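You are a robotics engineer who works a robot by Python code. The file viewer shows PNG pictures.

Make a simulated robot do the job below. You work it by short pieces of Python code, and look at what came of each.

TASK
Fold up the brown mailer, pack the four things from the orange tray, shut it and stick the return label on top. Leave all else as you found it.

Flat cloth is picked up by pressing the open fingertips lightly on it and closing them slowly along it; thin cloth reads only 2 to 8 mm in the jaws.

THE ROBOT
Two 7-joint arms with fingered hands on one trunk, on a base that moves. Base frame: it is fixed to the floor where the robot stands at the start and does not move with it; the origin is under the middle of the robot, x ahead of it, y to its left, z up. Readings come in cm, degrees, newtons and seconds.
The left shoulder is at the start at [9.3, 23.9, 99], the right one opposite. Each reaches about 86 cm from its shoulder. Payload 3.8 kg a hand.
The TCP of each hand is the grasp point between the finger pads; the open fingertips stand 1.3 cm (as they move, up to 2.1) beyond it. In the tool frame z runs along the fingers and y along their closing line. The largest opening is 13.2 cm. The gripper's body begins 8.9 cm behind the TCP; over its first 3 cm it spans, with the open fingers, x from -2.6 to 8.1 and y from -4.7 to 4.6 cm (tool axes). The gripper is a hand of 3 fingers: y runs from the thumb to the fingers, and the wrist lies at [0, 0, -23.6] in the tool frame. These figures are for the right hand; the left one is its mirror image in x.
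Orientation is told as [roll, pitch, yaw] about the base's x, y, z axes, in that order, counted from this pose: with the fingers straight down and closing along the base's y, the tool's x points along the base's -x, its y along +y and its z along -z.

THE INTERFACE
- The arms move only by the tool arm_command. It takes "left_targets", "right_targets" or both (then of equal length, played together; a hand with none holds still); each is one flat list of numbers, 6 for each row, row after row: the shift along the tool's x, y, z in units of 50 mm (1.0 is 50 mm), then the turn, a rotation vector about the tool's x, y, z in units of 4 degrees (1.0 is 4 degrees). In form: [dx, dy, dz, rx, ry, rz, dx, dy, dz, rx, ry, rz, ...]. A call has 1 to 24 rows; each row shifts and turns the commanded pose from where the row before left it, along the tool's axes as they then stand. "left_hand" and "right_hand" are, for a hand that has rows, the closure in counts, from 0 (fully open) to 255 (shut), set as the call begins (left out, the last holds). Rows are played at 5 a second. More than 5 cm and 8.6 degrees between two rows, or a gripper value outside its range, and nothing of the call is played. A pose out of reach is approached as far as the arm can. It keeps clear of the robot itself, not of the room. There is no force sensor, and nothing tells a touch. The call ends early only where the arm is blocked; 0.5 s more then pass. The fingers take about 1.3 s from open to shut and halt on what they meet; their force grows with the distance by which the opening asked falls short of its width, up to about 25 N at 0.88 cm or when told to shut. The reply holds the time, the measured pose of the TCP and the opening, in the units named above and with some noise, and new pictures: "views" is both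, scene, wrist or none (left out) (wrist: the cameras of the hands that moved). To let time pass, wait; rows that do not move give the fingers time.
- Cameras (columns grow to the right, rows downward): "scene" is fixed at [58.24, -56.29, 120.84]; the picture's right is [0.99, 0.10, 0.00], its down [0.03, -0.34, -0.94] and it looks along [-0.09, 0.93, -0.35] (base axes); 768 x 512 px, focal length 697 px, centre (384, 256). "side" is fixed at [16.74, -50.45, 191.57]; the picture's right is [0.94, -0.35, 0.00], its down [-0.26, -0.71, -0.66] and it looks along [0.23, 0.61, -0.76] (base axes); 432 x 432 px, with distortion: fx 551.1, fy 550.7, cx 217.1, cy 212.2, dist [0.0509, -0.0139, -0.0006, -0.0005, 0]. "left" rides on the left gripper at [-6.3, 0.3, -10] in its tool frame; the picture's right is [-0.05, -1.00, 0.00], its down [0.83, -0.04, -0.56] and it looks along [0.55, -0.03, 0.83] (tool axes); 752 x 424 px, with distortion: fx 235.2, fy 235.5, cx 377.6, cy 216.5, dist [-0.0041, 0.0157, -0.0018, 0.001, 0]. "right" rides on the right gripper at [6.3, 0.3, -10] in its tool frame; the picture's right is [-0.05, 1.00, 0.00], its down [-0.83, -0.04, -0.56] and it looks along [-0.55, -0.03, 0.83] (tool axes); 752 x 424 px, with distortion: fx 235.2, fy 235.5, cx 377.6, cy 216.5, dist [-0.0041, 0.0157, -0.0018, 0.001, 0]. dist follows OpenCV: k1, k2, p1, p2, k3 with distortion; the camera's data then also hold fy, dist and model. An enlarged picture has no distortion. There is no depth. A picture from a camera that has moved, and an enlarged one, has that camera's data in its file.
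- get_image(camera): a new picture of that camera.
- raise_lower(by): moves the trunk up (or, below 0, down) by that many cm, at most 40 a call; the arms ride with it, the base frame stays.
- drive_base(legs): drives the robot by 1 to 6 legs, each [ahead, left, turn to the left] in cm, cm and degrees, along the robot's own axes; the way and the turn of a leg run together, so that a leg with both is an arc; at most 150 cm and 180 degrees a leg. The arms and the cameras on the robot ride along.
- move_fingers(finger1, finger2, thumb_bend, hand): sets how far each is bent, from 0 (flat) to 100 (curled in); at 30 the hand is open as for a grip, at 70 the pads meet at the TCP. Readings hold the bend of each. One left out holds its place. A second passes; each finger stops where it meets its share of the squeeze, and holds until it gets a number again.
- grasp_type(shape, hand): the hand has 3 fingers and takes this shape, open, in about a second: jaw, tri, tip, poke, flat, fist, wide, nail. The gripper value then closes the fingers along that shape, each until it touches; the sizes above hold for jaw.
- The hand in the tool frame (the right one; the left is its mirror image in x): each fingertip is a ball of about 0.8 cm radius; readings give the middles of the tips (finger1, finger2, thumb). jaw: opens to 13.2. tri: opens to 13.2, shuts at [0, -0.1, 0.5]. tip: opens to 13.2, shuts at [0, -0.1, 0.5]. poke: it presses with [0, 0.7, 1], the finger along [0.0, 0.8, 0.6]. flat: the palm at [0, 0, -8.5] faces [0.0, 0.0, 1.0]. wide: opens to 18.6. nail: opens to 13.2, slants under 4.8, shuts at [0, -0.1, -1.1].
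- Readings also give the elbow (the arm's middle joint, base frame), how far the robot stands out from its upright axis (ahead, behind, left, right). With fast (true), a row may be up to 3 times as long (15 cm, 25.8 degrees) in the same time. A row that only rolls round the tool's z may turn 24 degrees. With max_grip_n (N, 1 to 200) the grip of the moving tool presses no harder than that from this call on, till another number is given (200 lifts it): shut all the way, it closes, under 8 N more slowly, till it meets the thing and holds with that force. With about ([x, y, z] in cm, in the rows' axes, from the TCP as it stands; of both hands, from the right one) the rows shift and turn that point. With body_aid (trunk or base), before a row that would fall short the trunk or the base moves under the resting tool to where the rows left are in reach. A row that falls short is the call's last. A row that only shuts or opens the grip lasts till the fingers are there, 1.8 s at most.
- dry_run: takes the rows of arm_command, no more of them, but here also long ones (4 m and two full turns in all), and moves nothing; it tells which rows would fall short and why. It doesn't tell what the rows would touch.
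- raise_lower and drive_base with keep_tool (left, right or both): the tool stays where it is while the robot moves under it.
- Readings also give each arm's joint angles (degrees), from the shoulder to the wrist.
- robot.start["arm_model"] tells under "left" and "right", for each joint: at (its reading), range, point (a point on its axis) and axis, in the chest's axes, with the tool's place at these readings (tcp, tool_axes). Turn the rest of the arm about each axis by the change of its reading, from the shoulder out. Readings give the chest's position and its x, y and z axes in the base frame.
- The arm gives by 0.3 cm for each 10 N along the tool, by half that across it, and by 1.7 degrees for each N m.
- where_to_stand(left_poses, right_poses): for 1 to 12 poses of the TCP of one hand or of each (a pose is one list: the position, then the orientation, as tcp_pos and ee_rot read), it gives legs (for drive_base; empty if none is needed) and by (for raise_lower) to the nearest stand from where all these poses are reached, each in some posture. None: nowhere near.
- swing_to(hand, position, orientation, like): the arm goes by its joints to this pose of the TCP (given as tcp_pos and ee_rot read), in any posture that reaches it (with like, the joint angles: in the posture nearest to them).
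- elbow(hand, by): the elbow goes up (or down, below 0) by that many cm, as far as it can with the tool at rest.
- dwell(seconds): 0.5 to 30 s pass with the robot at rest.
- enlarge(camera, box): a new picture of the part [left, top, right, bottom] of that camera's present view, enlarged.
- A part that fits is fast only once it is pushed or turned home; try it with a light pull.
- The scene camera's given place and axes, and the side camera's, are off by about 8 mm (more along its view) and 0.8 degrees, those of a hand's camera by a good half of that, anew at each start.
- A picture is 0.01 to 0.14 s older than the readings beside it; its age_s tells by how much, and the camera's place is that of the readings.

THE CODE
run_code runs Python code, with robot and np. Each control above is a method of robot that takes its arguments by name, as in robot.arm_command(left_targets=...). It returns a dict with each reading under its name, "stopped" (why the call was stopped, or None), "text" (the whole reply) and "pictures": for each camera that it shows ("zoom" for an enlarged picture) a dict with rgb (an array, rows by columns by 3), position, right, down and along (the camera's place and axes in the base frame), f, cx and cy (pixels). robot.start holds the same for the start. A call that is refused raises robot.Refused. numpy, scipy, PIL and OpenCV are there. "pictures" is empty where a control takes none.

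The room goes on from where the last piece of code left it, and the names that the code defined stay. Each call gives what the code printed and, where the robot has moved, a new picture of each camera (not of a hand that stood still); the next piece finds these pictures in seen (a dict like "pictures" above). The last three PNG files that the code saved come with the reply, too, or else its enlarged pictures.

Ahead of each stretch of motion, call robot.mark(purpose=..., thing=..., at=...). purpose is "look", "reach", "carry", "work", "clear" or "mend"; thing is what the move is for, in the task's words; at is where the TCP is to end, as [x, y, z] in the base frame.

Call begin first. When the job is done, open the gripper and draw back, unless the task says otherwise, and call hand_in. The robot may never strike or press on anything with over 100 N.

Request:
begin()

```text
The code runs in /workdir/runs/start0.
t: 0.0
left_tcp_pos: [32.85, 48.77, 112.05]
left_ee_rot: [0.0, 0.0, 0.0]
left_width: 13.19
left_shape: jaw
left_bend: [30.0, 30.0, 30.0]
left_fingertips: [[-1.16, 7.3, 0.47], [1.14, 7.44, 0.51], [-0.01, -7.45, 0.44]]
left_joint angles: [64.6, 141.8, -16.0, 83.9, -45.9, 113.5, -89.9]
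left_elbow: [6.16, 46.84, 121.98]
right_tcp_pos: [37.12, 2.26, 112.12]
right_ee_rot: [0.0, 0.0, -0.1]
right_width: 13.2
right_shape: jaw
right_bend: [30.0, 30.0, 30.0]
right_fingertips: [[1.2, 7.38, 0.5], [-1.2, 7.45, 0.49], [0.02, -7.43, 0.4]]
right_joint angles: [156.6, 39.4, -61.9, 82.8, 126.0, -115.2, 1.8]
right_elbow: [35.33, -24.05, 121.48]
trunk travel left (down, up): [-30.0, 18.2]
robot x, y, heading: [-0.12, 0.27, 0.1]
stands out: [43.9, 28.9, 57.1, 30.9]
chest position: [5.58, -0.01, 100.08]
chest axes: [[0.8433, 0.0, -0.5375], [0.0, 1.0, 0.0], [0.5375, 0.0, 0.8433]]
at 0 s; pictures: scene, right, left, side
```

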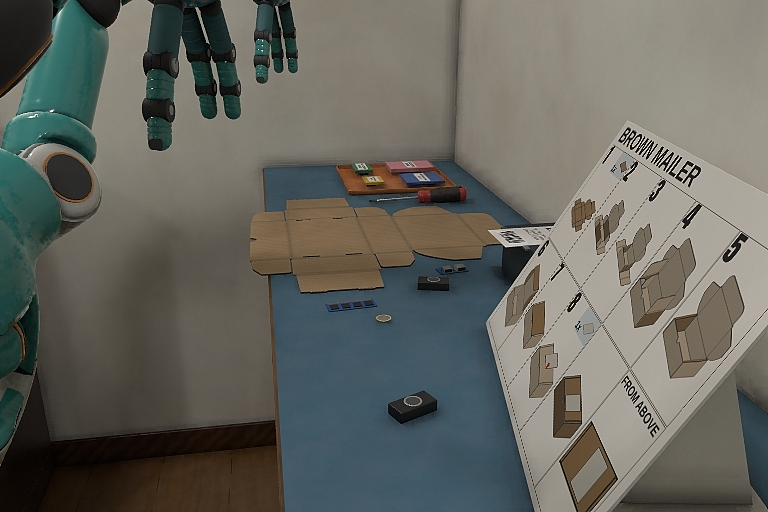

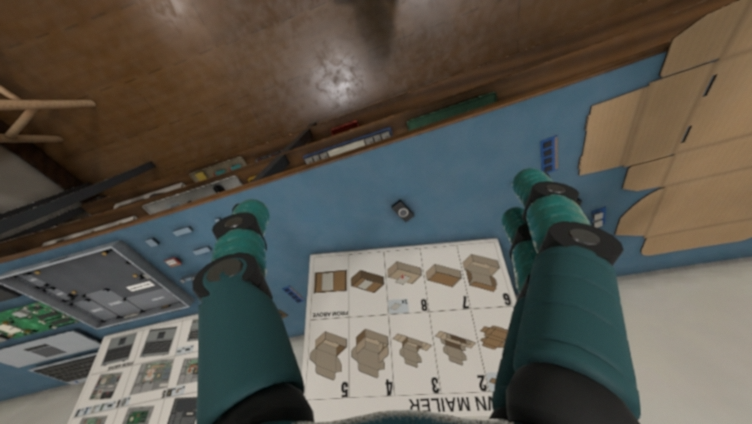

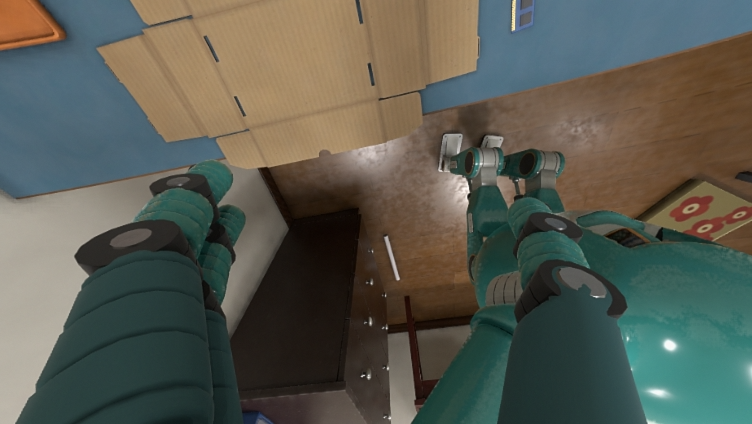

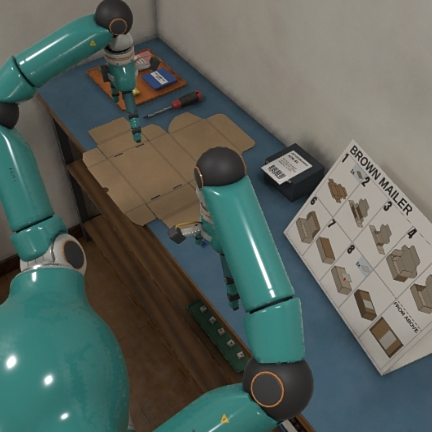

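```python
from PIL import Image
import os
print(robot.start.keys())
print(robot.start["arm_model"])
def save(p,name):
    Image.fromarray(np.asarray(p['rgb']).astype(np.uint8)).save(name)
def zoom(cam,box,name):
    r=robot.enlarge(camera=cam,box=box)
    p=r['pictures']['zoom']
    save(p,name)
    return p
z1=zoom('scene',[560,110,768,390],'z1.png')
z2=zoom('scene',[480,240,690,512],'z2.png')
z3=zoom('scene',[235,140,575,330],'z3.png')
print({k:(v if k!='rgb' else v.shape) for k,v in z3.items()})
print({k:(v if k!='rgb' else v.shape) for k,v in robot.start['pictures']['left'].items()})
```

```text
dict_keys(['stopped', 'text', 't', 'left_tcp_pos', 'left_ee_rot', 'left_width', 'left_shape', 'left_bend', 'left_fingertips', 'left_joint angles', 'left_elbow', 'right_tcp_pos', 'right_ee_rot', 'right_width', 'right_shape', 'right_bend', 'right_fingertips', 'right_joint angles', 'right_elbow', 'trunk travel left (down, up)', 'robot x, y, heading', 'stands out', 'chest position', 'chest axes', 'pictures', 'arm_model'])
{'left': {'at': [64.64, 141.84, -16.02, 83.94, -45.87, 113.49, -89.89], 'range': [[-66.0, 170.0], [-23.0, 147.0], [-147.0, 147.0], [2.0, 144.0], [-164.0, 164.0], [-115.0, 115.0], [-172.0, 172.0]], 'point': [[2.0, 17.39, 0.0], [3.84, 23.95, 1.11], [-1.13, 30.85, 5.72], [-10.9, 46.73, 18.77], [-7.28, 48.84, 27.82], [4.04, 48.79, 44.6], [6.99, 48.79, 39.96]], 'axis': [[0.0, -0.9553, -0.2955], [0.4283, -0.267, 0.8633], [0.5138, -0.7139, -0.4757], [0.5963, 0.6958, -0.4002], [-0.5591, 0.0022, -0.8291], [0.0017, 1.0, 0.0015], [-0.5376, -0.0004, 0.8432]], 'slides': [False, False, False, False, False, False, False], 'tcp': [16.74, 48.8, 24.67], 'tool_axes': [[-0.8432, 0.0004, -0.5376], [0.0001, 1.0, 0.0005], [0.5376, 0.0004, -0.8432]]}, 'right': {'at': [156.59, 39.39, -61.87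, 82.75, 125.97, -115.16, 1.76], 'range': [[-66.0, 170.0], [-23.0, 147.0], [-147.0, 147.0], [2.0, 144.0], [-164.0, 164.0], [-115.0, 115.0], [-172.0, 172.0]], 'point': [[2.0, -17.39, 0.0], [2.81, -23.14, 3.74], [6.37, -24.2, 12.67], [13.78, -23.94, 34.19], [12.58, -15.99, 40.09], [7.49, 2.31, 47.06], [10.44, 2.31, 42.42]], 'axis': [[0.0, -0.9553, 0.2955], [0.9177, -0.1174, -0.3796], [0.3679, -0.1098, 0.9234], [-0.88, -0.3619, 0.3076], [-0.2515, 0.9045, 0.3445], [0.8429, 0.0298, 0.5372], [0.5374, 0.0005, -0.8433]], 'slides': [False, False, False, False, False, False, False], 'tcp': [20.19, 2.32, 27.13], 'tool_axes': [[-0.8433, 0.0009, -0.5374], [0.0005, 1.0, 0.0009], [0.5374, 0.0005, -0.8433]]}}
{'position': array([ 58.24, -56.29, 120.84]), 'right': array([0.9949, 0.1005, 0.    ]), 'down': array([ 0.0349, -0.345 , -0.9379]), 'along': array([-0.0943,  0.9332, -0.3468]), 'f': 1574.5, 'cx': 336.6, 'cy': 303.4, 'age_s': 0.116, 'rgb': (512, 768, 3)}
{'position': array([ 39.27,  49.12, 121.97]), 'right': array([ 5.050e-02, -9.988e-01,  1.000e-04]), 'down': array([-0.8309, -0.042 ,  0.5549]), 'along': array([-0.5542, -0.0281, -0.8319]), 'f': 235.2, 'cx': 377.6, 'cy': 216.5, 'fy': 235.5, 'dist': array([-0.0041,  0.0157, -0.0018,  0.001 ,  0.    ]), 'model': 'radial', 'age_s': 0.114, 'rgb': (424, 752, 3)}
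at 0 s; pictures: z1.png, z2.png, z3.png
```

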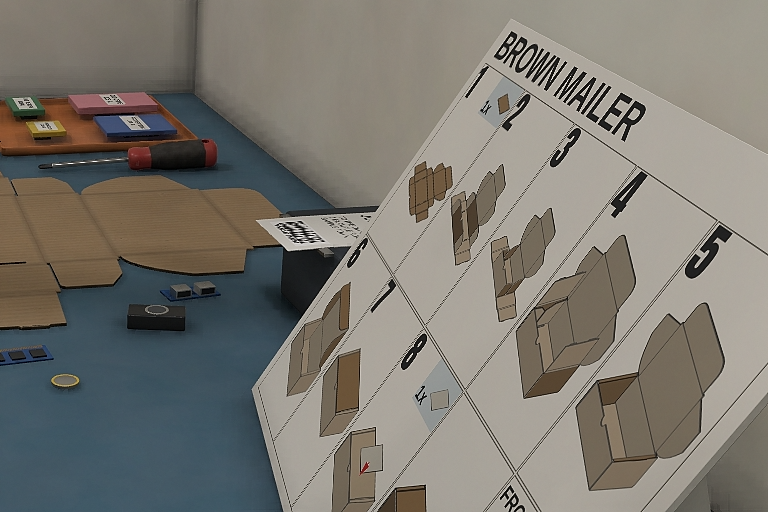

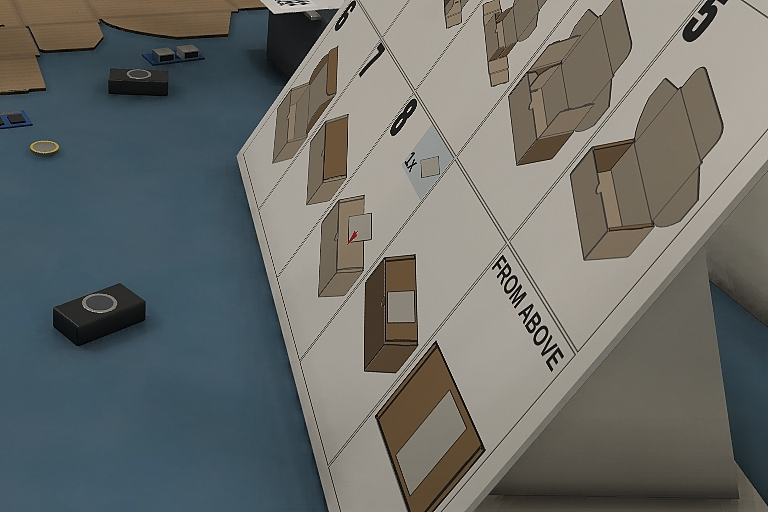

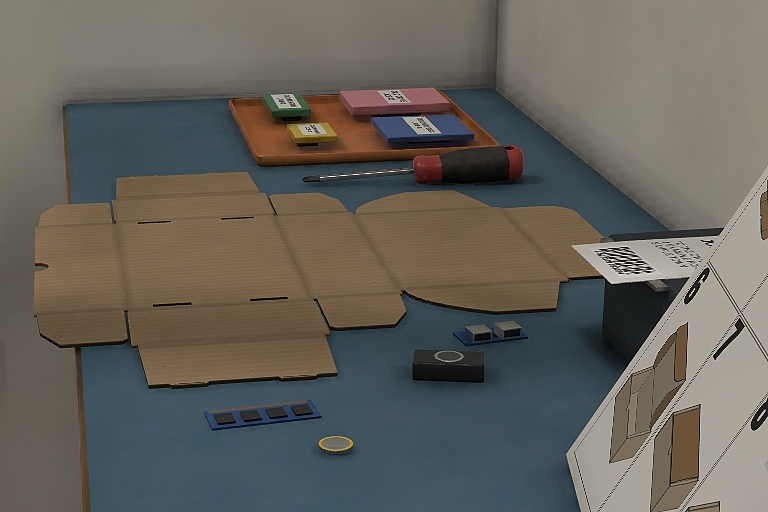

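```python
def zoomrot(cam,box,name):
    p=zoom(cam,box,name)
    Image.fromarray(np.asarray(p['rgb'])[::-1,::-1].astype(np.uint8)).save(name)
    return p
zr1=zoomrot('right',[295,235,525,420],'z1.png')
zr2=zoom('scene',[560,170,690,310],'z2.png')
zs=zoom('side',[70,90,270,240],'z3.png')
```

```text
at 0 s; pictures: z1.png, z2.png, z3.png
```

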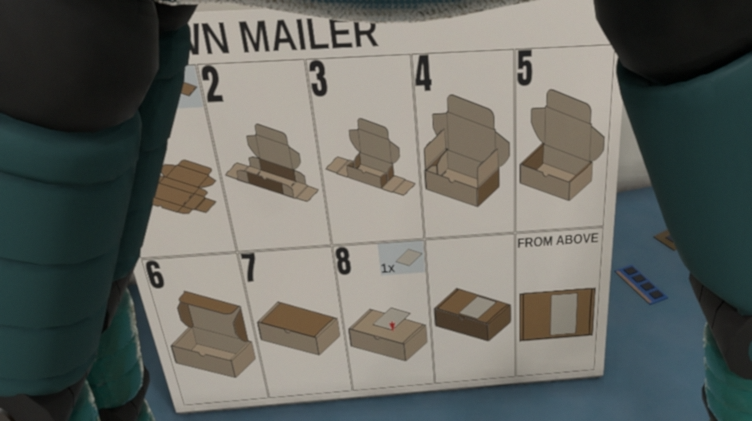

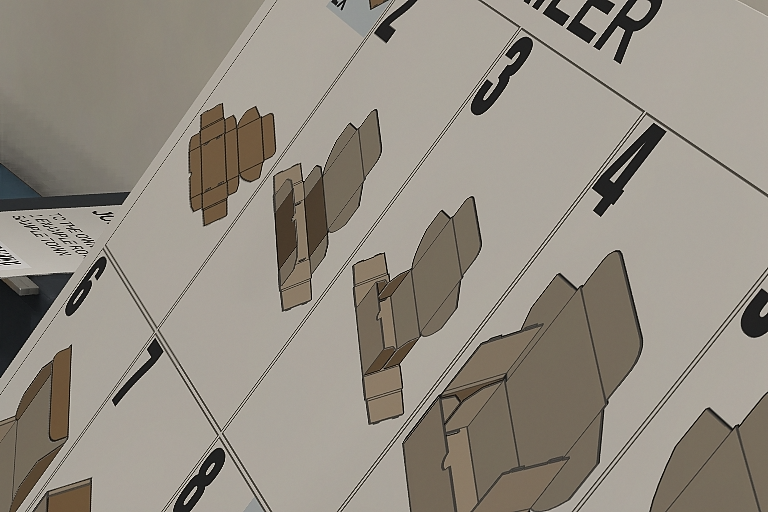

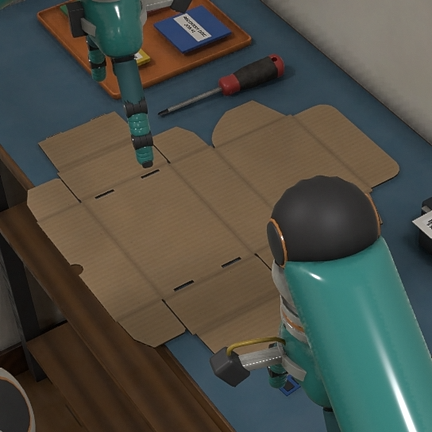

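```python
zr1=zoomrot('right',[310,320,435,390],'z1.png')
zr2=zoomrot('right',[400,245,520,380],'z2.png')
zr3=zoomrot('right',[305,250,430,320],'z3.png')
```

```text
at 0 s; pictures: z1.png, z2.png, z3.png
```

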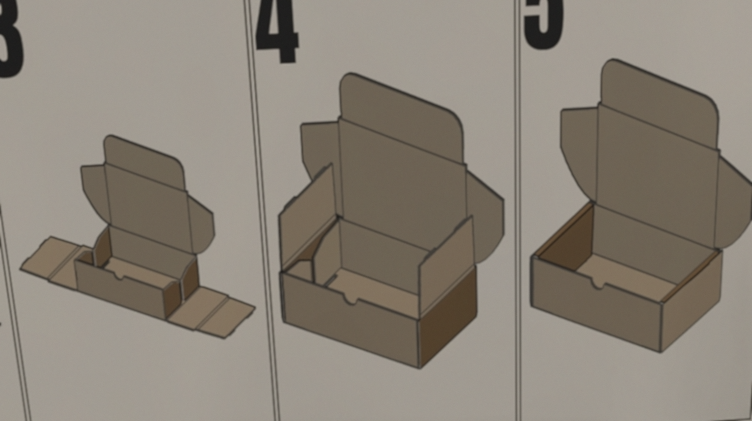

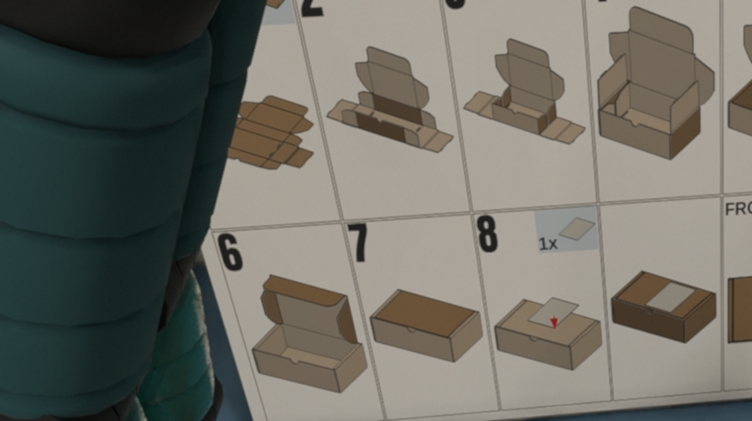

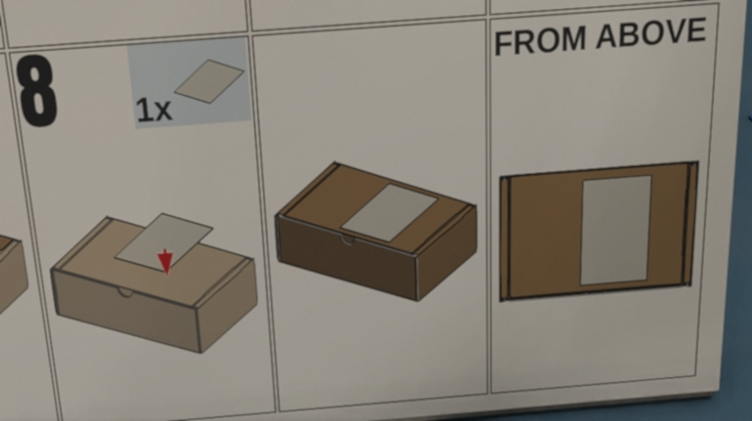

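```python
zl=zoom('left',[80,0,500,200],'z1.png')
za=zoom('scene',[240,190,400,300],'z2.png')
zb=zoom('scene',[370,180,570,300],'z3.png')
```

```text
at 0 s; pictures: z1.png, z2.png, z3.png
```

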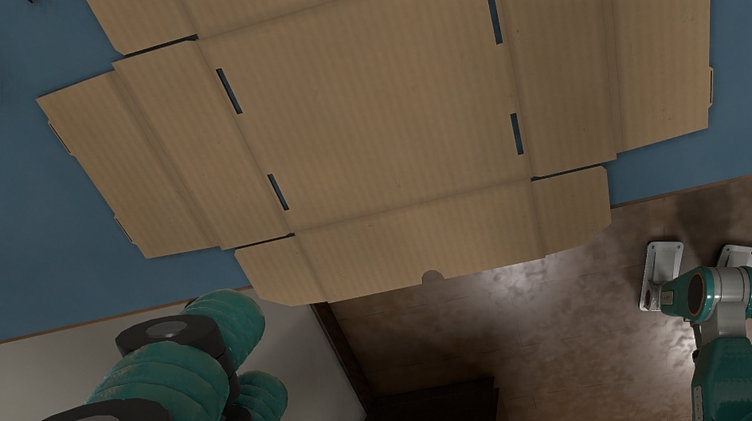

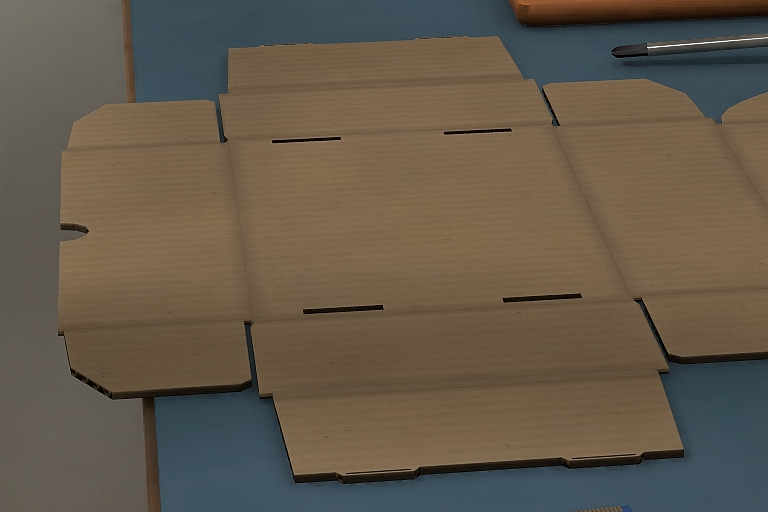

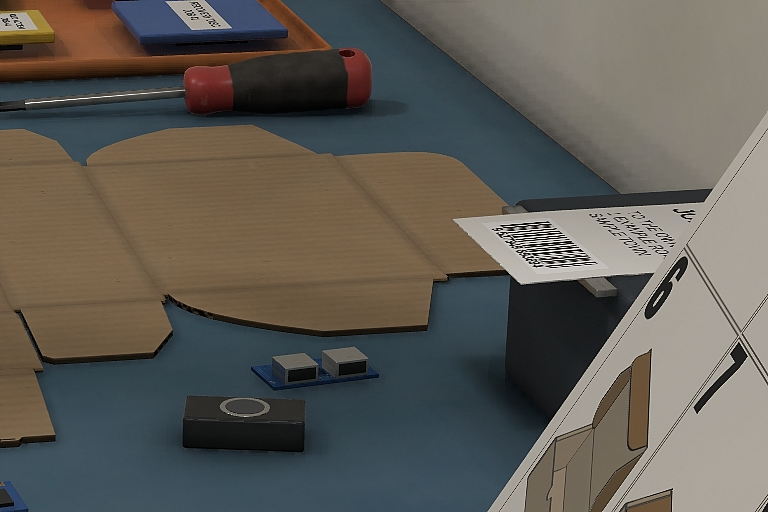

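```python
import cv2
from scipy.spatial.transform import Rotation as Rot
from scipy.optimize import least_squares
np.set_printoptions(precision=2,suppress=True,linewidth=160)
def camR(p): 
    M=np.array([p['right'],p['down'],p['along']],float)
    U,_,Vt=np.linalg.svd(M); return U@Vt
def Kd(p):
    K=np.array([[p['f'],0,p['cx']],[0,p.get('fy',p['f']),p['cy']],[0,0,1]],float)
    d=np.array(p.get('dist',np.zeros(5)),float) if p.get('dist',None) is not None else np.zeros(5)
    return K,d
def ray(p,uv):
    K,d=Kd(p)
    x=cv2.undistortPoints(np.array([[uv]],float),K,d)[0,0]
    v=camR(p).T@np.array([x[0],x[1],1.]); return np.array(p['position'],float),v/np.linalg.norm(v)
def proj(p,P):
    K,d=Kd(p); P=np.atleast_2d(np.array(P,float))
    Q=(P-np.array(p['position']))@camR(p).T
    uv,_=cv2.projectPoints(Q,np.zeros(3),np.zeros(3),K,d); return uv[:,0]
def onz(p,uv,z):
    o,v=ray(p,uv); return o+v*(z-o[2])/v[2]
def tri(*obs):
    A=np.zeros((3,3));b=np.zeros(3);rs=[]
    for p,uv in obs:
        o,v=ray(p,uv); M=np.eye(3)-np.outer(v,v); A+=M;b+=M@o; rs.append((o,M))
    X=np.linalg.solve(A,b); return X,np.array([np.linalg.norm(M@(X-o)) for o,M in rs])
S0=robot.start['pictures']
pts={
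 'slotLF_f':[(zl,(286,209)),(za,(272,142)),(zs,(96,197))],
 'slotLF_b':[(zl,(271,175)),(za,(340,139)),(zs,(113,191))],
 'slotLB_f':[(zl,(239,113)),(za,(444,133)),(zs,(142,177))],
 'slotLB_b':[(zl,(220,69)),(za,(511,130)),(zs,(158,171))],
 'slotRF_f':[(zl,(520,154)),(za,(304,311)),(zs,(175,289))],
 'slotRF_b':[(zl,(513,114)),(za,(383,307)),(zs,(193,282))],
 'slotRB_f':[(zl,(499,43)),(za,(503,299)),(zs,(223,267))],
 'Lin_f':[(zl,(147,258)),(za,(229,48)),(zs,(38,144))],
 'Lin_b':[(zl,(36,99)),(za,(498,37)),(zs,(113,112))],
 'notch':[(zl,(432,270)),(za,(89,230)),(zs,(83,268))],
}
for k,o in pts.items(): print(k,*tri(*o), tri(*o[:2])[0], tri(o[0],o[2])[0])
```

```text
slotLF_f [29.45 70.47 80.47] [0.96 1.15 0.19] [29.32 70.59 80.35] [29.95 71.36 79.48]
slotLF_b [32.1  71.01 80.46] [1.06 1.04 0.09] [32.1  71.05 80.49] [32.58 72.3  78.89]
slotLB_f [36.45 72.11 80.66] [1.19 1.19 0.07] [36.44 72.16 80.68] [37.13 73.64 78.95]
slotLB_b [39.1  72.6  80.71] [1.34 1.08 0.29] [39.23 72.54 80.86] [39.86 74.48 78.54]
slotRF_f [34.97 49.68 81.04] [0.9  0.89 0.31] [35.   49.52 80.87] [35.41 49.82 81.15]
slotRF_b [37.63 50.31 80.97] [1.02 0.83 0.27] [37.75 50.18 80.94] [38.05 50.5  80.82]
slotRB_f [41.89 51.41 81.12] [1.13 0.96 0.22] [41.99 51.32 81.1 ] [42.39 51.63 80.97]
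Lin_f [24.29 84.82 80.23] [1.03 1.19 0.43] [23.99 85.51 80.01] [24.59 86.97 78.19]
Lin_b [36.35 87.68 80.5 ] [1.49 1.22 0.4 ] [36.44 87.84 80.62] [37.33 94.46 74.37]
notch [24.85 57.77 80.72] [0.66 0.8  0.19] [24.74 57.78 80.59] [25.21 58.03 80.44]
at 0 s; pictures: none, as the robot has not moved
```

```python
zf=zoom('scene',[120,0,360,160],'z1.png')
zf2=zoom('side',[85,40,195,150],'z2.png')
zf3=zoom('side',[160,200,280,320],'z3.png')
def Rtool(rpy):
    return Rot.from_euler('xyz',rpy,degrees=True).as_matrix()@np.diag([-1.,1,-1])
def tips(r,h):
    R=Rtool(r[h+'_ee_rot']); return np.array(r[h+'_tcp_pos'])+np.array(r[h+'_fingertips'])@R.T
for h in ['left','right']:
    T=tips(robot.start,h); print(h,T); print(proj(zf,T)); print(proj(zf2,T)); print(proj(zf3,T))
```

```text
left [[ 34.01  56.07 111.58]
 [ 31.71  56.21 111.54]
 [ 32.86  41.32 111.61]]
[[585.82 194.04]
 [540.84 194.25]
 [488.6  221.51]]
[[170.87 213.87]
 [132.75 221.31]
 [216.75 371.55]]
[[-112.47 -378.25]
 [-147.31 -371.45]
 [ -70.52 -234.11]]
right [[ 35.93   9.64 111.62]
 [ 38.33   9.71 111.63]
 [ 37.09  -5.17 111.72]]
[[325.22 322.58]
 [404.04 323.05]
 [173.58 404.76]]
[[ 457.44  777.47]
 [ 505.1   762.4 ]
 [ 597.26 1024.32]]
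[[149.48 136.92]
 [193.05 123.15]
 [277.3  362.57]]
at 0 s; pictures: z1.png, z2.png, z3.png
```

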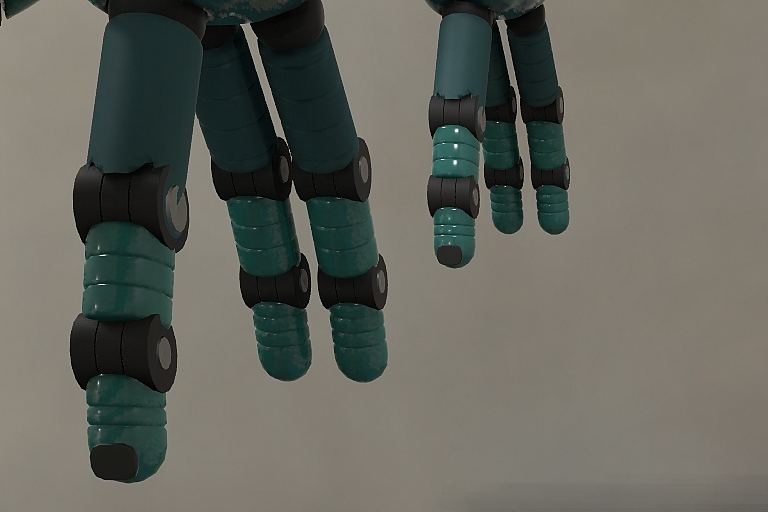

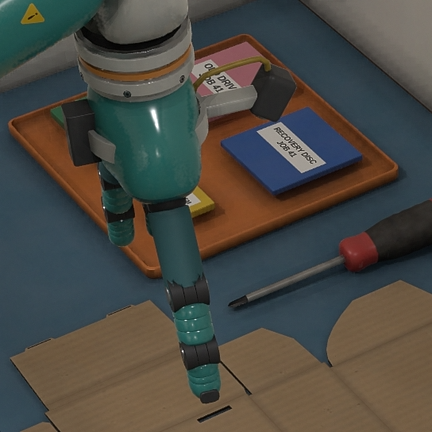

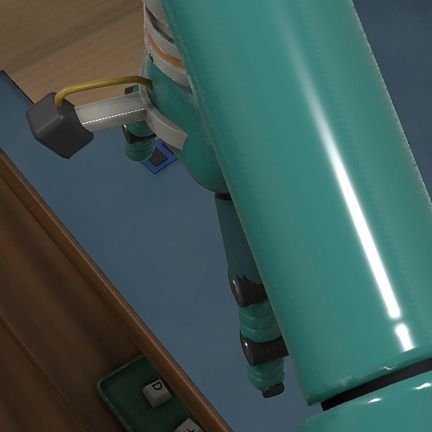

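```python
zs2=zoom('side',[78,130,178,230],'z1.png')
zs3=zoom('side',[155,100,265,210],'z2.png')
zr4=zoom('right',[520,60,752,270],'z3.png')
```

```text
at 0 s; pictures: z1.png, z2.png, z3.png
```

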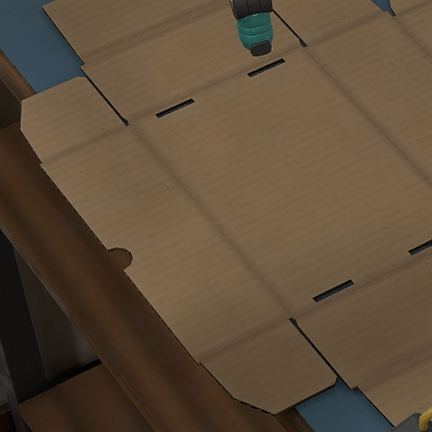

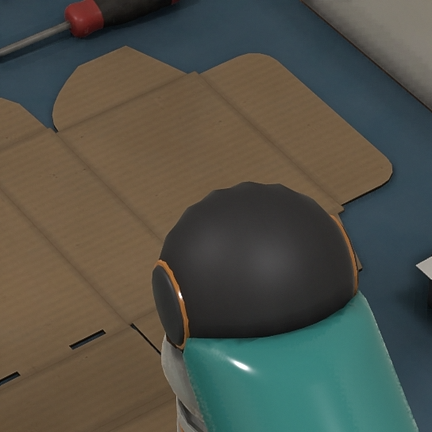

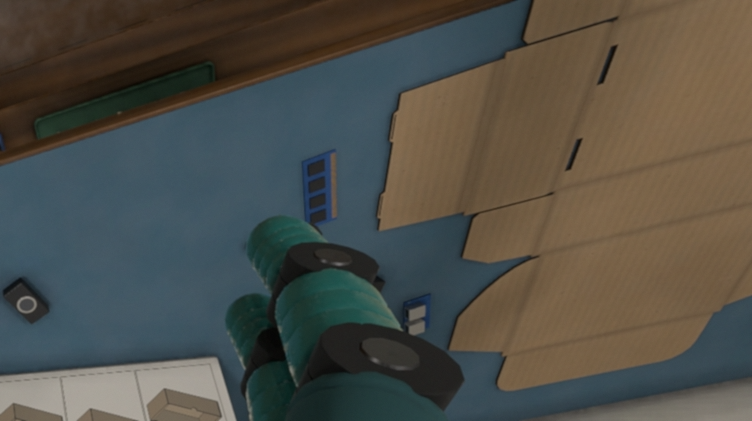

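```python
zt=zoom('scene',[325,140,475,215],'z1.png')
zlab=zoom('side',[250,135,335,220],'z2.png')
zl2=zoom('left',[130,120,630,300],'z3.png')
```

```text
at 0 s; pictures: z1.png, z2.png, z3.png
```

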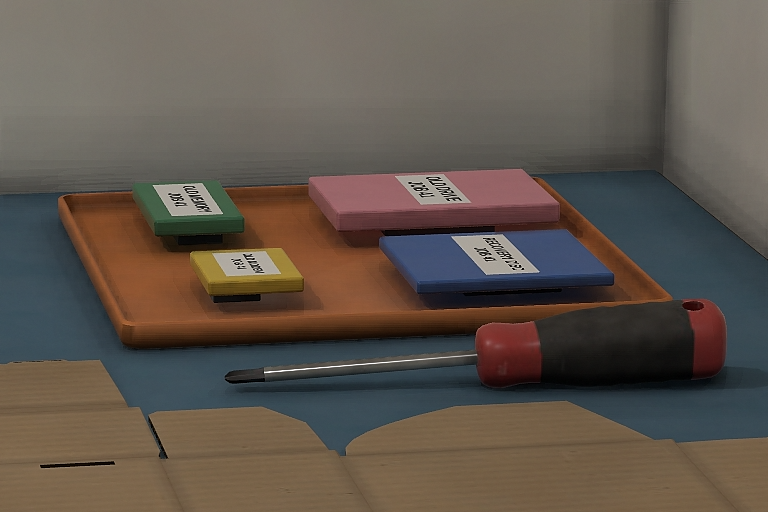

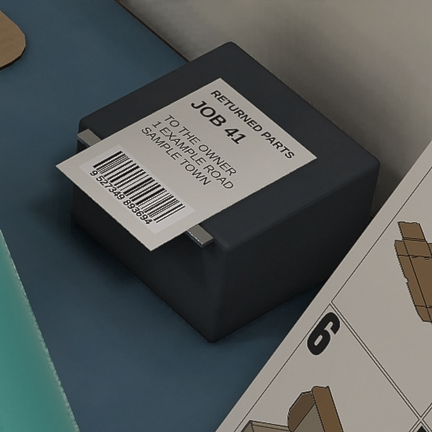

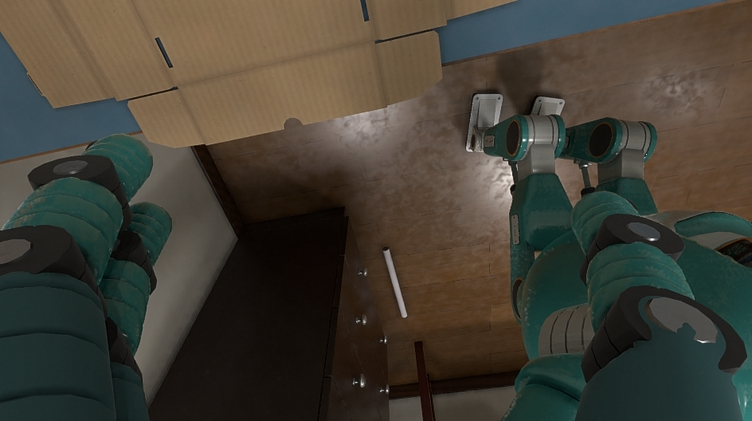

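```python
CORR={c:np.zeros(6) for c in ['scene','side','left','right']}
def fix(p,cam,c=None):
    c=CORR[cam] if c is None else c
    R=camR(p); q=dict(p)
    R2=Rot.from_rotvec(np.radians(c[:3])).as_matrix()@R
    q['position']=np.array(p['position'])+R.T@c[3:]
    q['right'],q['down'],q['along']=R2
    return q
OBS=[]
def ob(cam,p,name,uv,s=2.0): OBS.append((cam,p,name,np.array(uv,float),s))
TL=tips(robot.start,'left');TR=tips(robot.start,'right')
FIX={'L1':TL[0],'L2':TL[1],'LT':TL[2],'R1':TR[0],'R2':TR[1],'RT':TR[2]}
for n,uv in dict(RT=(127,445),R1=(284,354),R2=(360,355),LT=(455,248),L2=(507,219),L1=(553,219)).items(): ob('scene',zf,n,uv,3)
ob('side',zf2,'LT',(206,386),3);ob('side',zf2,'L2',(121,233),3);ob('side',zf3,'RT',(267,379),3);ob('side',zf3,'R1',(140,148),3)
ob('left',zl2,'L1',(120,166),5);ob('left',zl2,'L2',(148,226),5);ob('left',zl2,'LT',(601,221),5)
ob('right',zr4,'R2',(283,251),6);ob('right',zr4,'R1',(254,322),6);ob('right',S0['right'],'RT',(251,216),3)
for n,uv in dict(sLFf=(286.5,209),sLFb=(271,175),sLBf=(239,113),sLBb=(220,69),sRFf=(520,154),sRFb=(513.5,114),sRBf=(499,43),LinF=(147,258),LinB=(36,99),notch=(431,270),RinF=(708,128),cFL=(294,234),cFR=(532,179),cBL=(197,36),fwL=(328,302),fwR=(545,258),LoF=(222,249),LoB=(112,63),RoF=(617,159)).items(): ob('left',zl,n,uv,1.5)
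for n,uv in dict(sLFf=(272,141.5),sLFb=(340,138.5),sLBf=(444,132.5),sLBb=(511,130),sRFf=(304,311),sRFb=(383,307),sRBf=(503,299.5),sRBb=(581,295.5),LinF=(229,48),LinB=(498,37),notch=(89,230),RinF=(295,475),RinB=(684,450),cFL=(224,142),cFR=(248,321),cBL=(556,125),cBR=(638,297),fwL=(62,151),fwR=(58,331),LoF=(219,94),LoB=(535,79),RoF=(259,395),RoB=(669,369)).items(): ob('scene',za,n,uv,2)
for n,uv in dict(sLFf=(157,116),sLFb=(193,101),sLBf=(249,75),sLBb=(284,61),sRFf=(315,299),sRFb=(352,283),sRBf=(411,252),notch=(132,257),cFL=(127,124),cFR=(291,319),cBL=(305,45),fwL=(40,165),fwR=(197,362),LinF=(42,6),LoF=(81,66),RoF=(351,390)).items(): ob('side',zs2,n,uv,1.5)
for n,uv in dict(sRBf=(70,347),sRBb=(104,332),cBR=(133,325),dL1=(126,46),lidL=(198,72),lidR=(343,210)).items(): ob('side',zs3,n,uv,1.5)
for n,uv in dict(dL1=(251,125),lidL=(333,154),lidR=(447,278),dR1=(323,331),dR2=(428,326)).items(): ob('scene',zb,n,uv,2)
for n,uv in dict(sRFf=(614,46),sRFb=(601,84),sRBf=(579,139),sRBb=(569,169),RinF=(401,93),RinB=(380,229),cFR=(617,18),cBR=(553,193),RoF=(506,52),RoB=(465,214),dR2=(450,350),dR1=(458,318),lidR=(503,356)).items(): ob('right',zr4,n,uv,2)
def BA():
    names=sorted({o[2] for o in OBS}-set(FIX)); cams=list(CORR)
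    x0=[np.zeros(24),[80.5]]
    for n in names:
        o=[o for o in OBS if o[2]==n][0]; x0.append(onz(o[1],o[3],80.5)[:2])
    x0=np.concatenate(x0)
    def res(x):
        C={c:x[6*i:6*i+6] for i,c in enumerate(cams)}
        P=dict(FIX); P.update({n:np.r_[x[25+2*i:27+2*i],x[24]] for i,n in enumerate(names)})
        r=[(proj(fix(p,c,C[c]),P[n])[0]-uv)/s for c,p,n,uv,s in OBS]
        for c in cams: r.append(C[c]/(np.array([.6,.6,.6,.6,.6,1.2])*(1 if c in('scene','side') else .55)))
        return np.concatenate(r)
    s=least_squares(res,x0,loss='soft_l1'); x=s.x
    for i,c in enumerate(cams): CORR[c]=x[6*i:6*i+6]
    r=res(x)[:2*len(OBS)].reshape(-1,2)
    for o,e in zip(OBS,r):
        if np.linalg.norm(e)>1.8: print('bad',o[0],o[2],e*o[4])
    cov=np.linalg.inv(s.jac.T@s.jac)
    print('z',x[24],np.sqrt(cov[24,24]),'rms',np.sqrt((r**2).mean()))
    return {n:np.r_[x[25+2*i:27+2*i],x[24]] for i,n in enumerate(names)}
BP=BA(); print(CORR)
for k,v in BP.items(): print(k,v)
```

```text
bad right R2 [-35.91  70.04]
bad right R1 [ 14.89 -77.56]
z 82.31545384821041 0.14639222515040257 rms 1.3813405324913492
{'scene': array([-0.22, -0.61, -0.25,  0.2 , -0.86,  0.88]), 'side': array([-0.3 , -0.33,  0.05, -0.06, -0.14,  0.18]), 'left': array([-0.04,  0.02,  0.35,  0.1 , -0.08,  0.76]), 'right': array([-0.07,  0.09,  0.03, -0.25, -0.33, -0.79])}
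LinB [37.3  86.19 82.32]
LinF [25.57 83.07 82.32]
LoB [39.86 79.43 82.32]
LoF [26.75 75.97 82.32]
RinB [50.01 38.37 82.32]
RinF [38.29 35.26 82.32]
RoB [48.88 45.36 82.32]
RoF [35.77 41.84 82.32]
cBL [41.68 72.74 82.32]
cBR [47.19 52.07 82.32]
cFL [28.44 69.24 82.32]
cFR [33.94 48.61 82.32]
dL1 [56.57 81.67 82.32]
dR1 [60.21 50.5  82.32]
dR2 [64.6  51.69 82.32]
fwL [22.21 67.45 82.32]
fwR [27.62 47.11 82.32]
lidL [60.85 76.65 82.32]
lidR [65.66 57.91 82.32]
notch [25.97 57.38 82.32]
sLBb [39.9  71.74 82.32]
sLBf [37.24 71.19 82.32]
sLFb [33.09 69.95 82.32]
sLFf [30.45 69.35 82.32]
sRBb [45.12 52.13 82.32]
sRBf [42.5  51.47 82.32]
sRFb [38.35 50.3  82.32]
sRFf [35.73 49.67 82.32]
at 0 s; pictures: none, as the robot has not moved
```

```python
for i,o in enumerate(OBS):
    if o[0]=='right' and o[2] in('R1','R2'): OBS[i]=(o[0],o[1],'R1' if o[2]=='R2' else 'R2',o[3],o[4])
BP=BA(); print(CORR)
ZB=BP['cFL'][2]
O=(BP['cFL']+BP['cFR']+BP['cBL']+BP['cBR'])/4
e=(BP['LinB']-BP['RinB'])+(BP['LinF']-BP['RinF']); TH0=np.degrees(np.arctan2(e[1],e[0]))-90
print(O,TH0)
def Rz(a): return Rot.from_euler('z',a,degrees=True).as_matrix()
for k,v in BP.items(): print(k,Rz(TH0).T@(v-O))
def ortho(p,cam,O,th,z,ur,vr,sc=14,grid=True):
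    q=fix(p,cam)
    us=np.arange(ur[1],ur[0],-1/sc); vs=np.arange(vr[1],vr[0],-1/sc)
    V,U=np.meshgrid(vs,us)
    P=np.stack([U,V,0*U],-1).reshape(-1,3)@Rz(th).T+np.r_[O[:2],z]
    K,d=Kd(q); Q=(P-q['position'])@camR(q).T
    x=Q[:,0]/Q[:,2];y=Q[:,1]/Q[:,2];r2=x*x+y*y;k=1+d[0]*r2+d[1]*r2*r2
    xd=x*k+2*d[2]*x*y+d[3]*(r2+2*x*x);yd=y*k+d[2]*(r2+2*y*y)+2*d[3]*x*y
    mx=(K[0,0]*xd+K[0,2]).reshape(U.shape).astype(np.float32);my=(K[1,1]*yd+K[1,2]).reshape(U.shape).astype(np.float32)
    mx[Q[:,2].reshape(U.shape)<0]=-10
    im=cv2.remap(np.asarray(p['rgb']).astype(np.uint8),mx,my,cv2.INTER_CUBIC)
    im=np.clip(im.astype(float)*1.35,0,255).astype(np.uint8)
    if grid:
        for u in range(int(np.ceil(ur[0]/5))*5,int(ur[1])+1,5):
            for v in range(int(np.ceil(vr[0]/5))*5,int(vr[1])+1,5):
                c=(int(round((vr[1]-v)*sc)),int(round((ur[1]-u)*sc))); cv2.drawMarker(im,c,(255,255,0),cv2.MARKER_CROSS,5,1)
            cv2.putText(im,str(u),(2,int((ur[1]-u)*sc)+4),0,.4,(255,255,0),1)
        for v in range(int(np.ceil(vr[0]/5))*5,int(vr[1])+1,5): cv2.putText(im,str(v),(int((vr[1]-v)*sc)-8,12),0,.4,(255,255,0),1)
    return im
Image.fromarray(ortho(z3,'scene',O,TH0,ZB,(-18,42),(-40,45),12)).save('z1.png')
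Image.fromarray(ortho(zs,'side',O,TH0,ZB,(-18,42),(-40,45),12)).save('z2.png')
```

```text
z 82.28417922205745 0.14501292720414516 rms 0.3910139822224961
{'scene': array([-0.21, -0.6 , -0.24,  0.25, -0.86,  0.77]), 'side': array([-0.28, -0.36,  0.07, -0.11, -0.19,  0.09]), 'left': array([-0.05, -0.03,  0.34,  0.1 , -0.08,  0.76]), 'right': array([-0.1 , -0.11, -0.05, -0.43, -0.38, -0.57])}
[37.82 60.65 82.28] 14.906644871929629
LinB [ 6.07 24.8   0.  ]
LinF [-6.07 24.79  0.  ]
LoB [ 6.8 17.6  0. ]
LoF [-6.76 17.63  0.  ]
RinB [  6.06 -24.7    0.  ]
RinF [ -6.07 -24.7    0.  ]
RoB [  6.77 -17.64   0.  ]
RoF [ -6.82 -17.68   0.  ]
cBL [ 6.84 10.68  0.  ]
cBR [  6.86 -10.71   0.  ]
cFL [-6.86 10.69  0.  ]
cFR [ -6.85 -10.66   0.  ]
dL1 [23.55 15.48  0.  ]
dR1 [ 19.05 -15.58   0.  ]
dR2 [ 23.61 -15.55   0.  ]
fwL [-13.34  10.56   0.  ]
fwR [-13.35 -10.48   0.  ]
lidL [26.4   9.52  0.  ]
lidR [26.24 -9.81  0.  ]
notch [-12.3   -0.13   0.  ]
sLBb [ 4.87 10.16  0.  ]
sLBf [ 2.15 10.31  0.  ]
sLFb [-2.18 10.19  0.  ]
sLFf [-4.89 10.28  0.  ]
sRBb [  4.88 -10.12   0.  ]
sRBf [  2.17 -10.1    0.  ]
sRFb [ -2.14 -10.16   0.  ]
sRFf [ -4.84 -10.1    0.  ]
at 0 s; pictures: z1.png, z2.png
```

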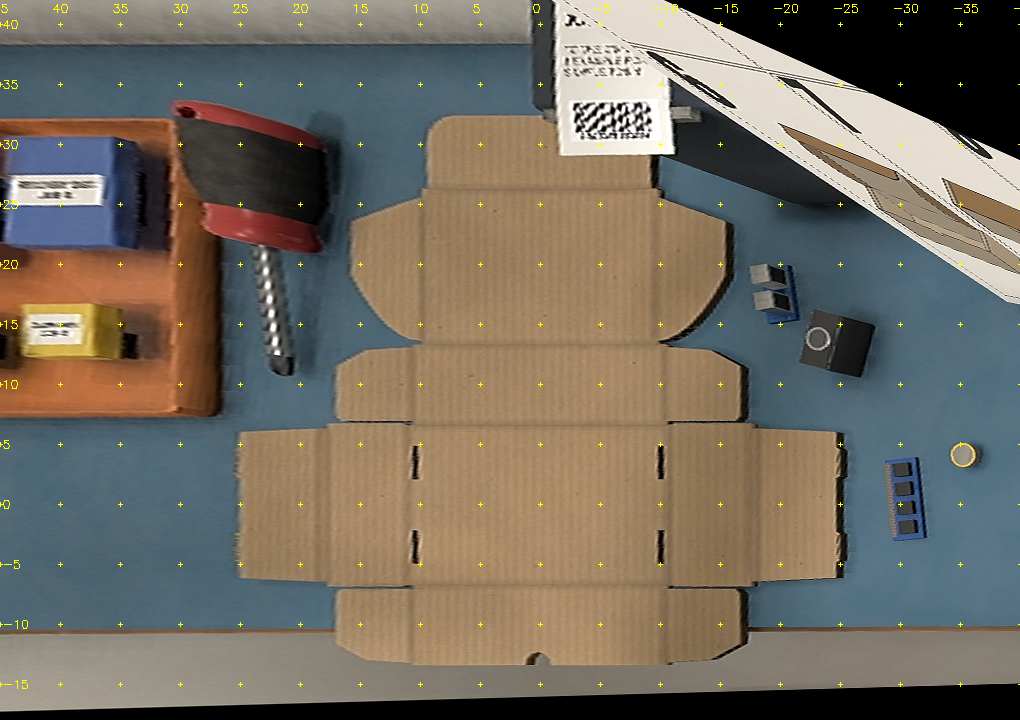

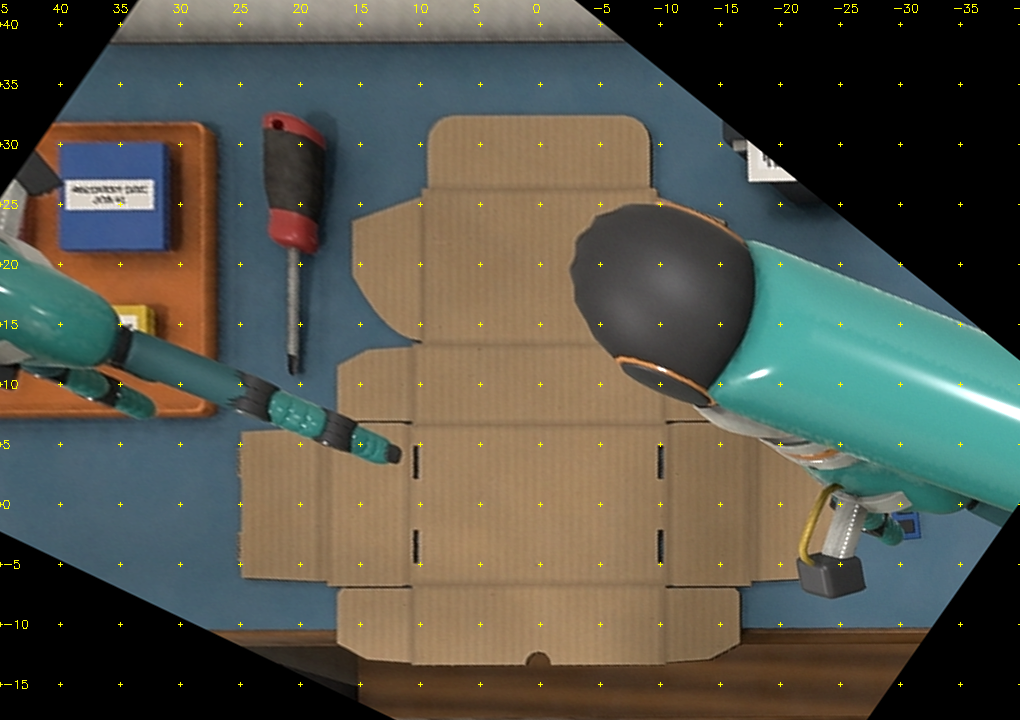

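```python
RW=Rz(TH0); OW=np.r_[O[:2],0.]
def toW(P): return (np.array(P,float)-OW)@RW
def toB(P): return np.array(P,float)@RW.T+OW
L0=fix(S0['left'],'left'); SC=fix(S0['scene'],'scene')
for uv in [(262,170),(290,222),(378,250),(390,330),(470,318),(386,235),(398,280),(408,297),(452,135),(450,172),(493,138),(700,180)]:
    print(uv,toW(onz(L0,uv,0)))
for uv in [(358,208),(344,388),(290,226)]: print(uv,[toW(onz(L0,uv,z)) for z in (0,60,80)])
print('scene',[toW(onz(SC,uv,0)) for uv in [(50,468),(275,447),(48,512)]],[toW(onz(SC,uv,82)) for uv in [(264,167),(453,160)]])
print('robot',toW([0,0,0]))
zc=zoom('left',[230,160,490,424],'z1.png')
zc2=zoom('scene',[0,300,300,512],'z2.png')
ZT=fix(zt,'scene');ZF2=fix(zf2,'side');ZB_=fix(zb,'scene');ZLAB=fix(zlab,'side')
for n,a,b in [('blue FR',(420,283),(273,193)),('blue BR',(614,275),(363,153)),('blue FL',(379,237),(221,142)),('blue BL',(568,230),(308,106)),('yellow BR',(304,280),(215,205)),('pink BL',(523,169),(244,40))]:
    X,e=tri((ZT,a),(ZF2,b)); print(n,toW(X),e)
for n,a,b in [('labFL',(453,219),(55,165)),('labFR',(523,283),(151,252))]:
    X,e=tri((ZB_,a),(ZLAB,b)); print(n,toW(X),e)
```

```text
(262, 170) [-38.26  61.15   0.  ]
(290, 222) [-73.91  60.2   -0.  ]
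(378, 250) [-107.93   10.52    0.  ]
(390, 330) [-205.24   19.44    0.  ]
(470, 318) [-200.7   -51.81    0.  ]
(386, 235) [-96.23   2.76   0.  ]
(398, 280) [-140.43    1.8     0.  ]
(408, 297) [-161.82   -2.94    0.  ]
(452, 135) [-40.38 -41.37   0.  ]
(450, 172) [-60.23 -39.7    0.  ]
(493, 138) [-46.13 -61.55   0.  ]
(700, 180) [ -93.2  -169.52    0.  ]
(358, 208) [array([-72.49,  15.56,   0.  ]), array([-37.59,   2.16,  60.  ]), array([-25.95,  -2.31,  80.  ])]
(344, 388) [array([-316.01,   95.48,    0.  ]), array([-160.64,   42.55,   60.  ]), array([-108.86,   24.9 ,   80.  ])]
(290, 226) [array([-76.83,  61.47,  -0.  ]), array([-39.78,  25.36,  60.  ]), array([-27.43,  13.32,  80.  ])]
scene [array([-73.74,  57.21,  -0.  ]), array([-12.1 ,  56.37,   0.  ]), array([-69.39,  38.5 ,   0.  ])] [array([-10.41,  58.61,  82.  ]), array([38.82, 58.42, 82.  ])]
robot [-52.15 -48.88   0.  ]
blue FR [20.39 29.38 83.76] [0.11 0.11]
blue BR [29.23 29.75 83.73] [0.06 0.06]
blue FL [20.3  37.75 83.87] [0.01 0.01]
blue BL [29.17 38.23 83.71] [0.04 0.04]
yellow BR [15.59 30.59 83.83] [0.05 0.05]
pink BL [29.66 49.65 84.04] [0.09 0.09]
labFL [ 21.98 -22.9   89.43] [0. 0.]
labFR [ 22.06 -30.68  89.47] [0.04 0.04]
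at 0 s; pictures: z1.png, z2.png
```

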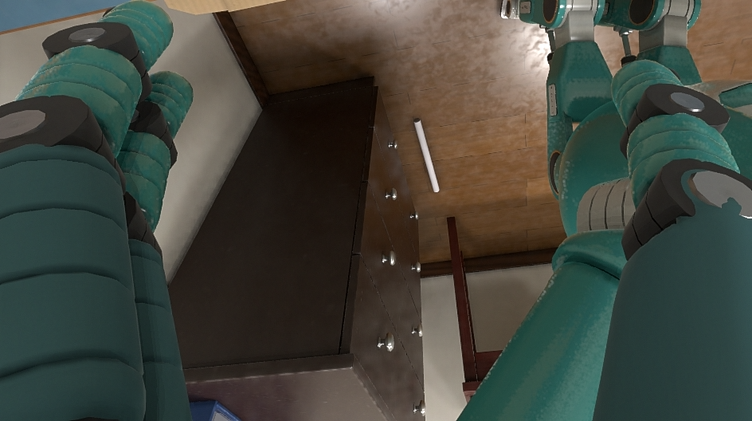

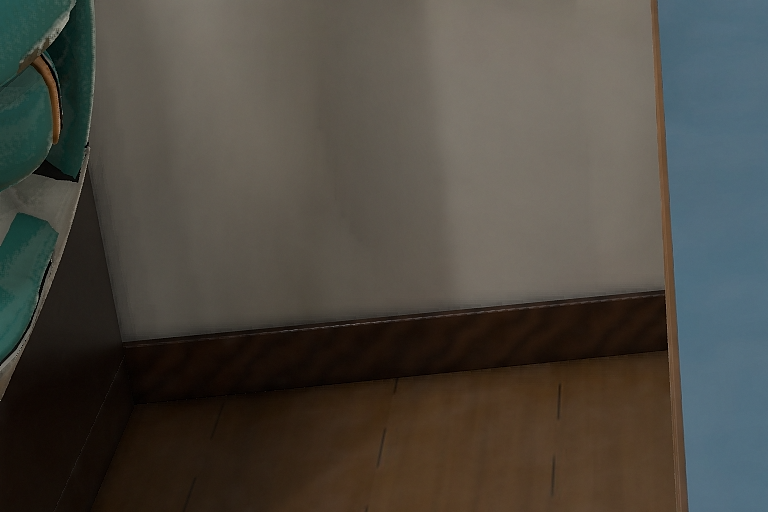

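```python
ZC2=fix(zc2,'scene');ZC=fix(zc,'left')
print([toW(onz(ZC2,uv,0)) for uv in [(135,403),(92,510)]],[toW(onz(ZC,uv,0)) for uv in [(268,105),(375,83)]])
AM=robot.start['arm_model']
ST=dict(robot.start)
def fk(h,q):
    m=AM[h]; R=np.eye(3); t=np.zeros(3); pts=[];axs=[]
    for i in range(7):
        p=R@np.array(m['point'][i])+t; a=R@np.array(m['axis'][i]); a/=np.linalg.norm(a)
        pts.append(p);axs.append(a)
        Ri=Rot.from_rotvec(a*np.radians(q[i]-m['at'][i])).as_matrix()
        R=Ri@R; t=Ri@(t-p)+p
    return R@np.array(m['tcp'])+t, R@np.array(m['tool_axes']).T, np.array(pts),np.array(axs)
def chestW(r=None):
    r=r or ST; return toW(r['chest position']), RW.T@np.array(r['chest axes']).T
def ik(h,p,R,q0,ch=None,w=0.003):
    cp,cR=ch or chestW(); pc=cR.T@(np.array(p)-cp); Rc=cR.T@R
    rg=np.array(AM[h]['range']); q0=np.clip(q0,rg[:,0]+1,rg[:,1]-1)
    def f(q):
        a,b,_,_=fk(h,q); return np.r_[a-pc,20*Rot.from_matrix(b@Rc.T).as_rotvec(),w*(q-q0)]
    s=least_squares(f,q0,bounds=(rg[:,0],rg[:,1]),max_nfev=60)
    return s.x,np.linalg.norm(s.fun[:6]),cR@fk(h,s.x)[2][3]+cp
def ori(d,y):
    z=np.array(d,float);z/=np.linalg.norm(z); y=np.array(y,float); y=y-z*(y@z); y/=np.linalg.norm(y)
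    return np.c_[np.cross(y,z),y,z]
def pose(h,r=None):
    r=r or ST; return toW(r[h+'_tcp_pos']),RW.T@Rtool(r[h+'_ee_rot'])
def rpyB(R): return Rot.from_matrix(RW@R@np.diag([-1.,1,-1])).as_euler('xyz',degrees=True)
def p6(p,R): return [float(x) for x in np.r_[toB(p),rpyB(R)]]
for h in ['left','right']:
    cp,cR=chestW(); a,b,P,_=fk(h,ST[h+'_joint angles']); print(cR@a+cp,pose(h)[0],toB(cR@P[3]+cp))
Lp=[p6([0,5,83.5],ori([.2,-.6,-.75],[1,0,0])),p6([25,46,84],ori([.3,0,-1],[1,0,0])),p6([0,12,90],ori([0,0,-1],[1,0,0]))]
Rp=[p6([-9,-5,86],ori([.6,.3,-.6],[1,0,0])),p6([10,-15,84],ori([.2,.6,-.6],[1,0,0])),p6([0,-12,90],ori([0,0,-1],[1,0,0])),p6([23,-27,89.5],ori([1,0,-.2],[0,0,1]))]
r=robot.where_to_stand(left_poses=Lp,right_poses=Rp); print(r['text'])
```

```text
[array([-72.26,  57.45,  -0.  ]), array([-71.96,  39.24,   0.  ])] [array([-77.01,  59.91,  -0.  ]), array([-75.5 ,  15.53,   0.  ])]
[ -7.73 -10.19 111.87] [ -7.86 -10.2  112.05] [  6.5   46.73 121.76]
[-15.64 -56.23 112.09] [-15.7  -56.24 112.12] [ 35.57 -23.95 121.51]
legs: [[0.0, 60.0, 0.0]]
by: -20.0
at 0 s; pictures: scene, side
```

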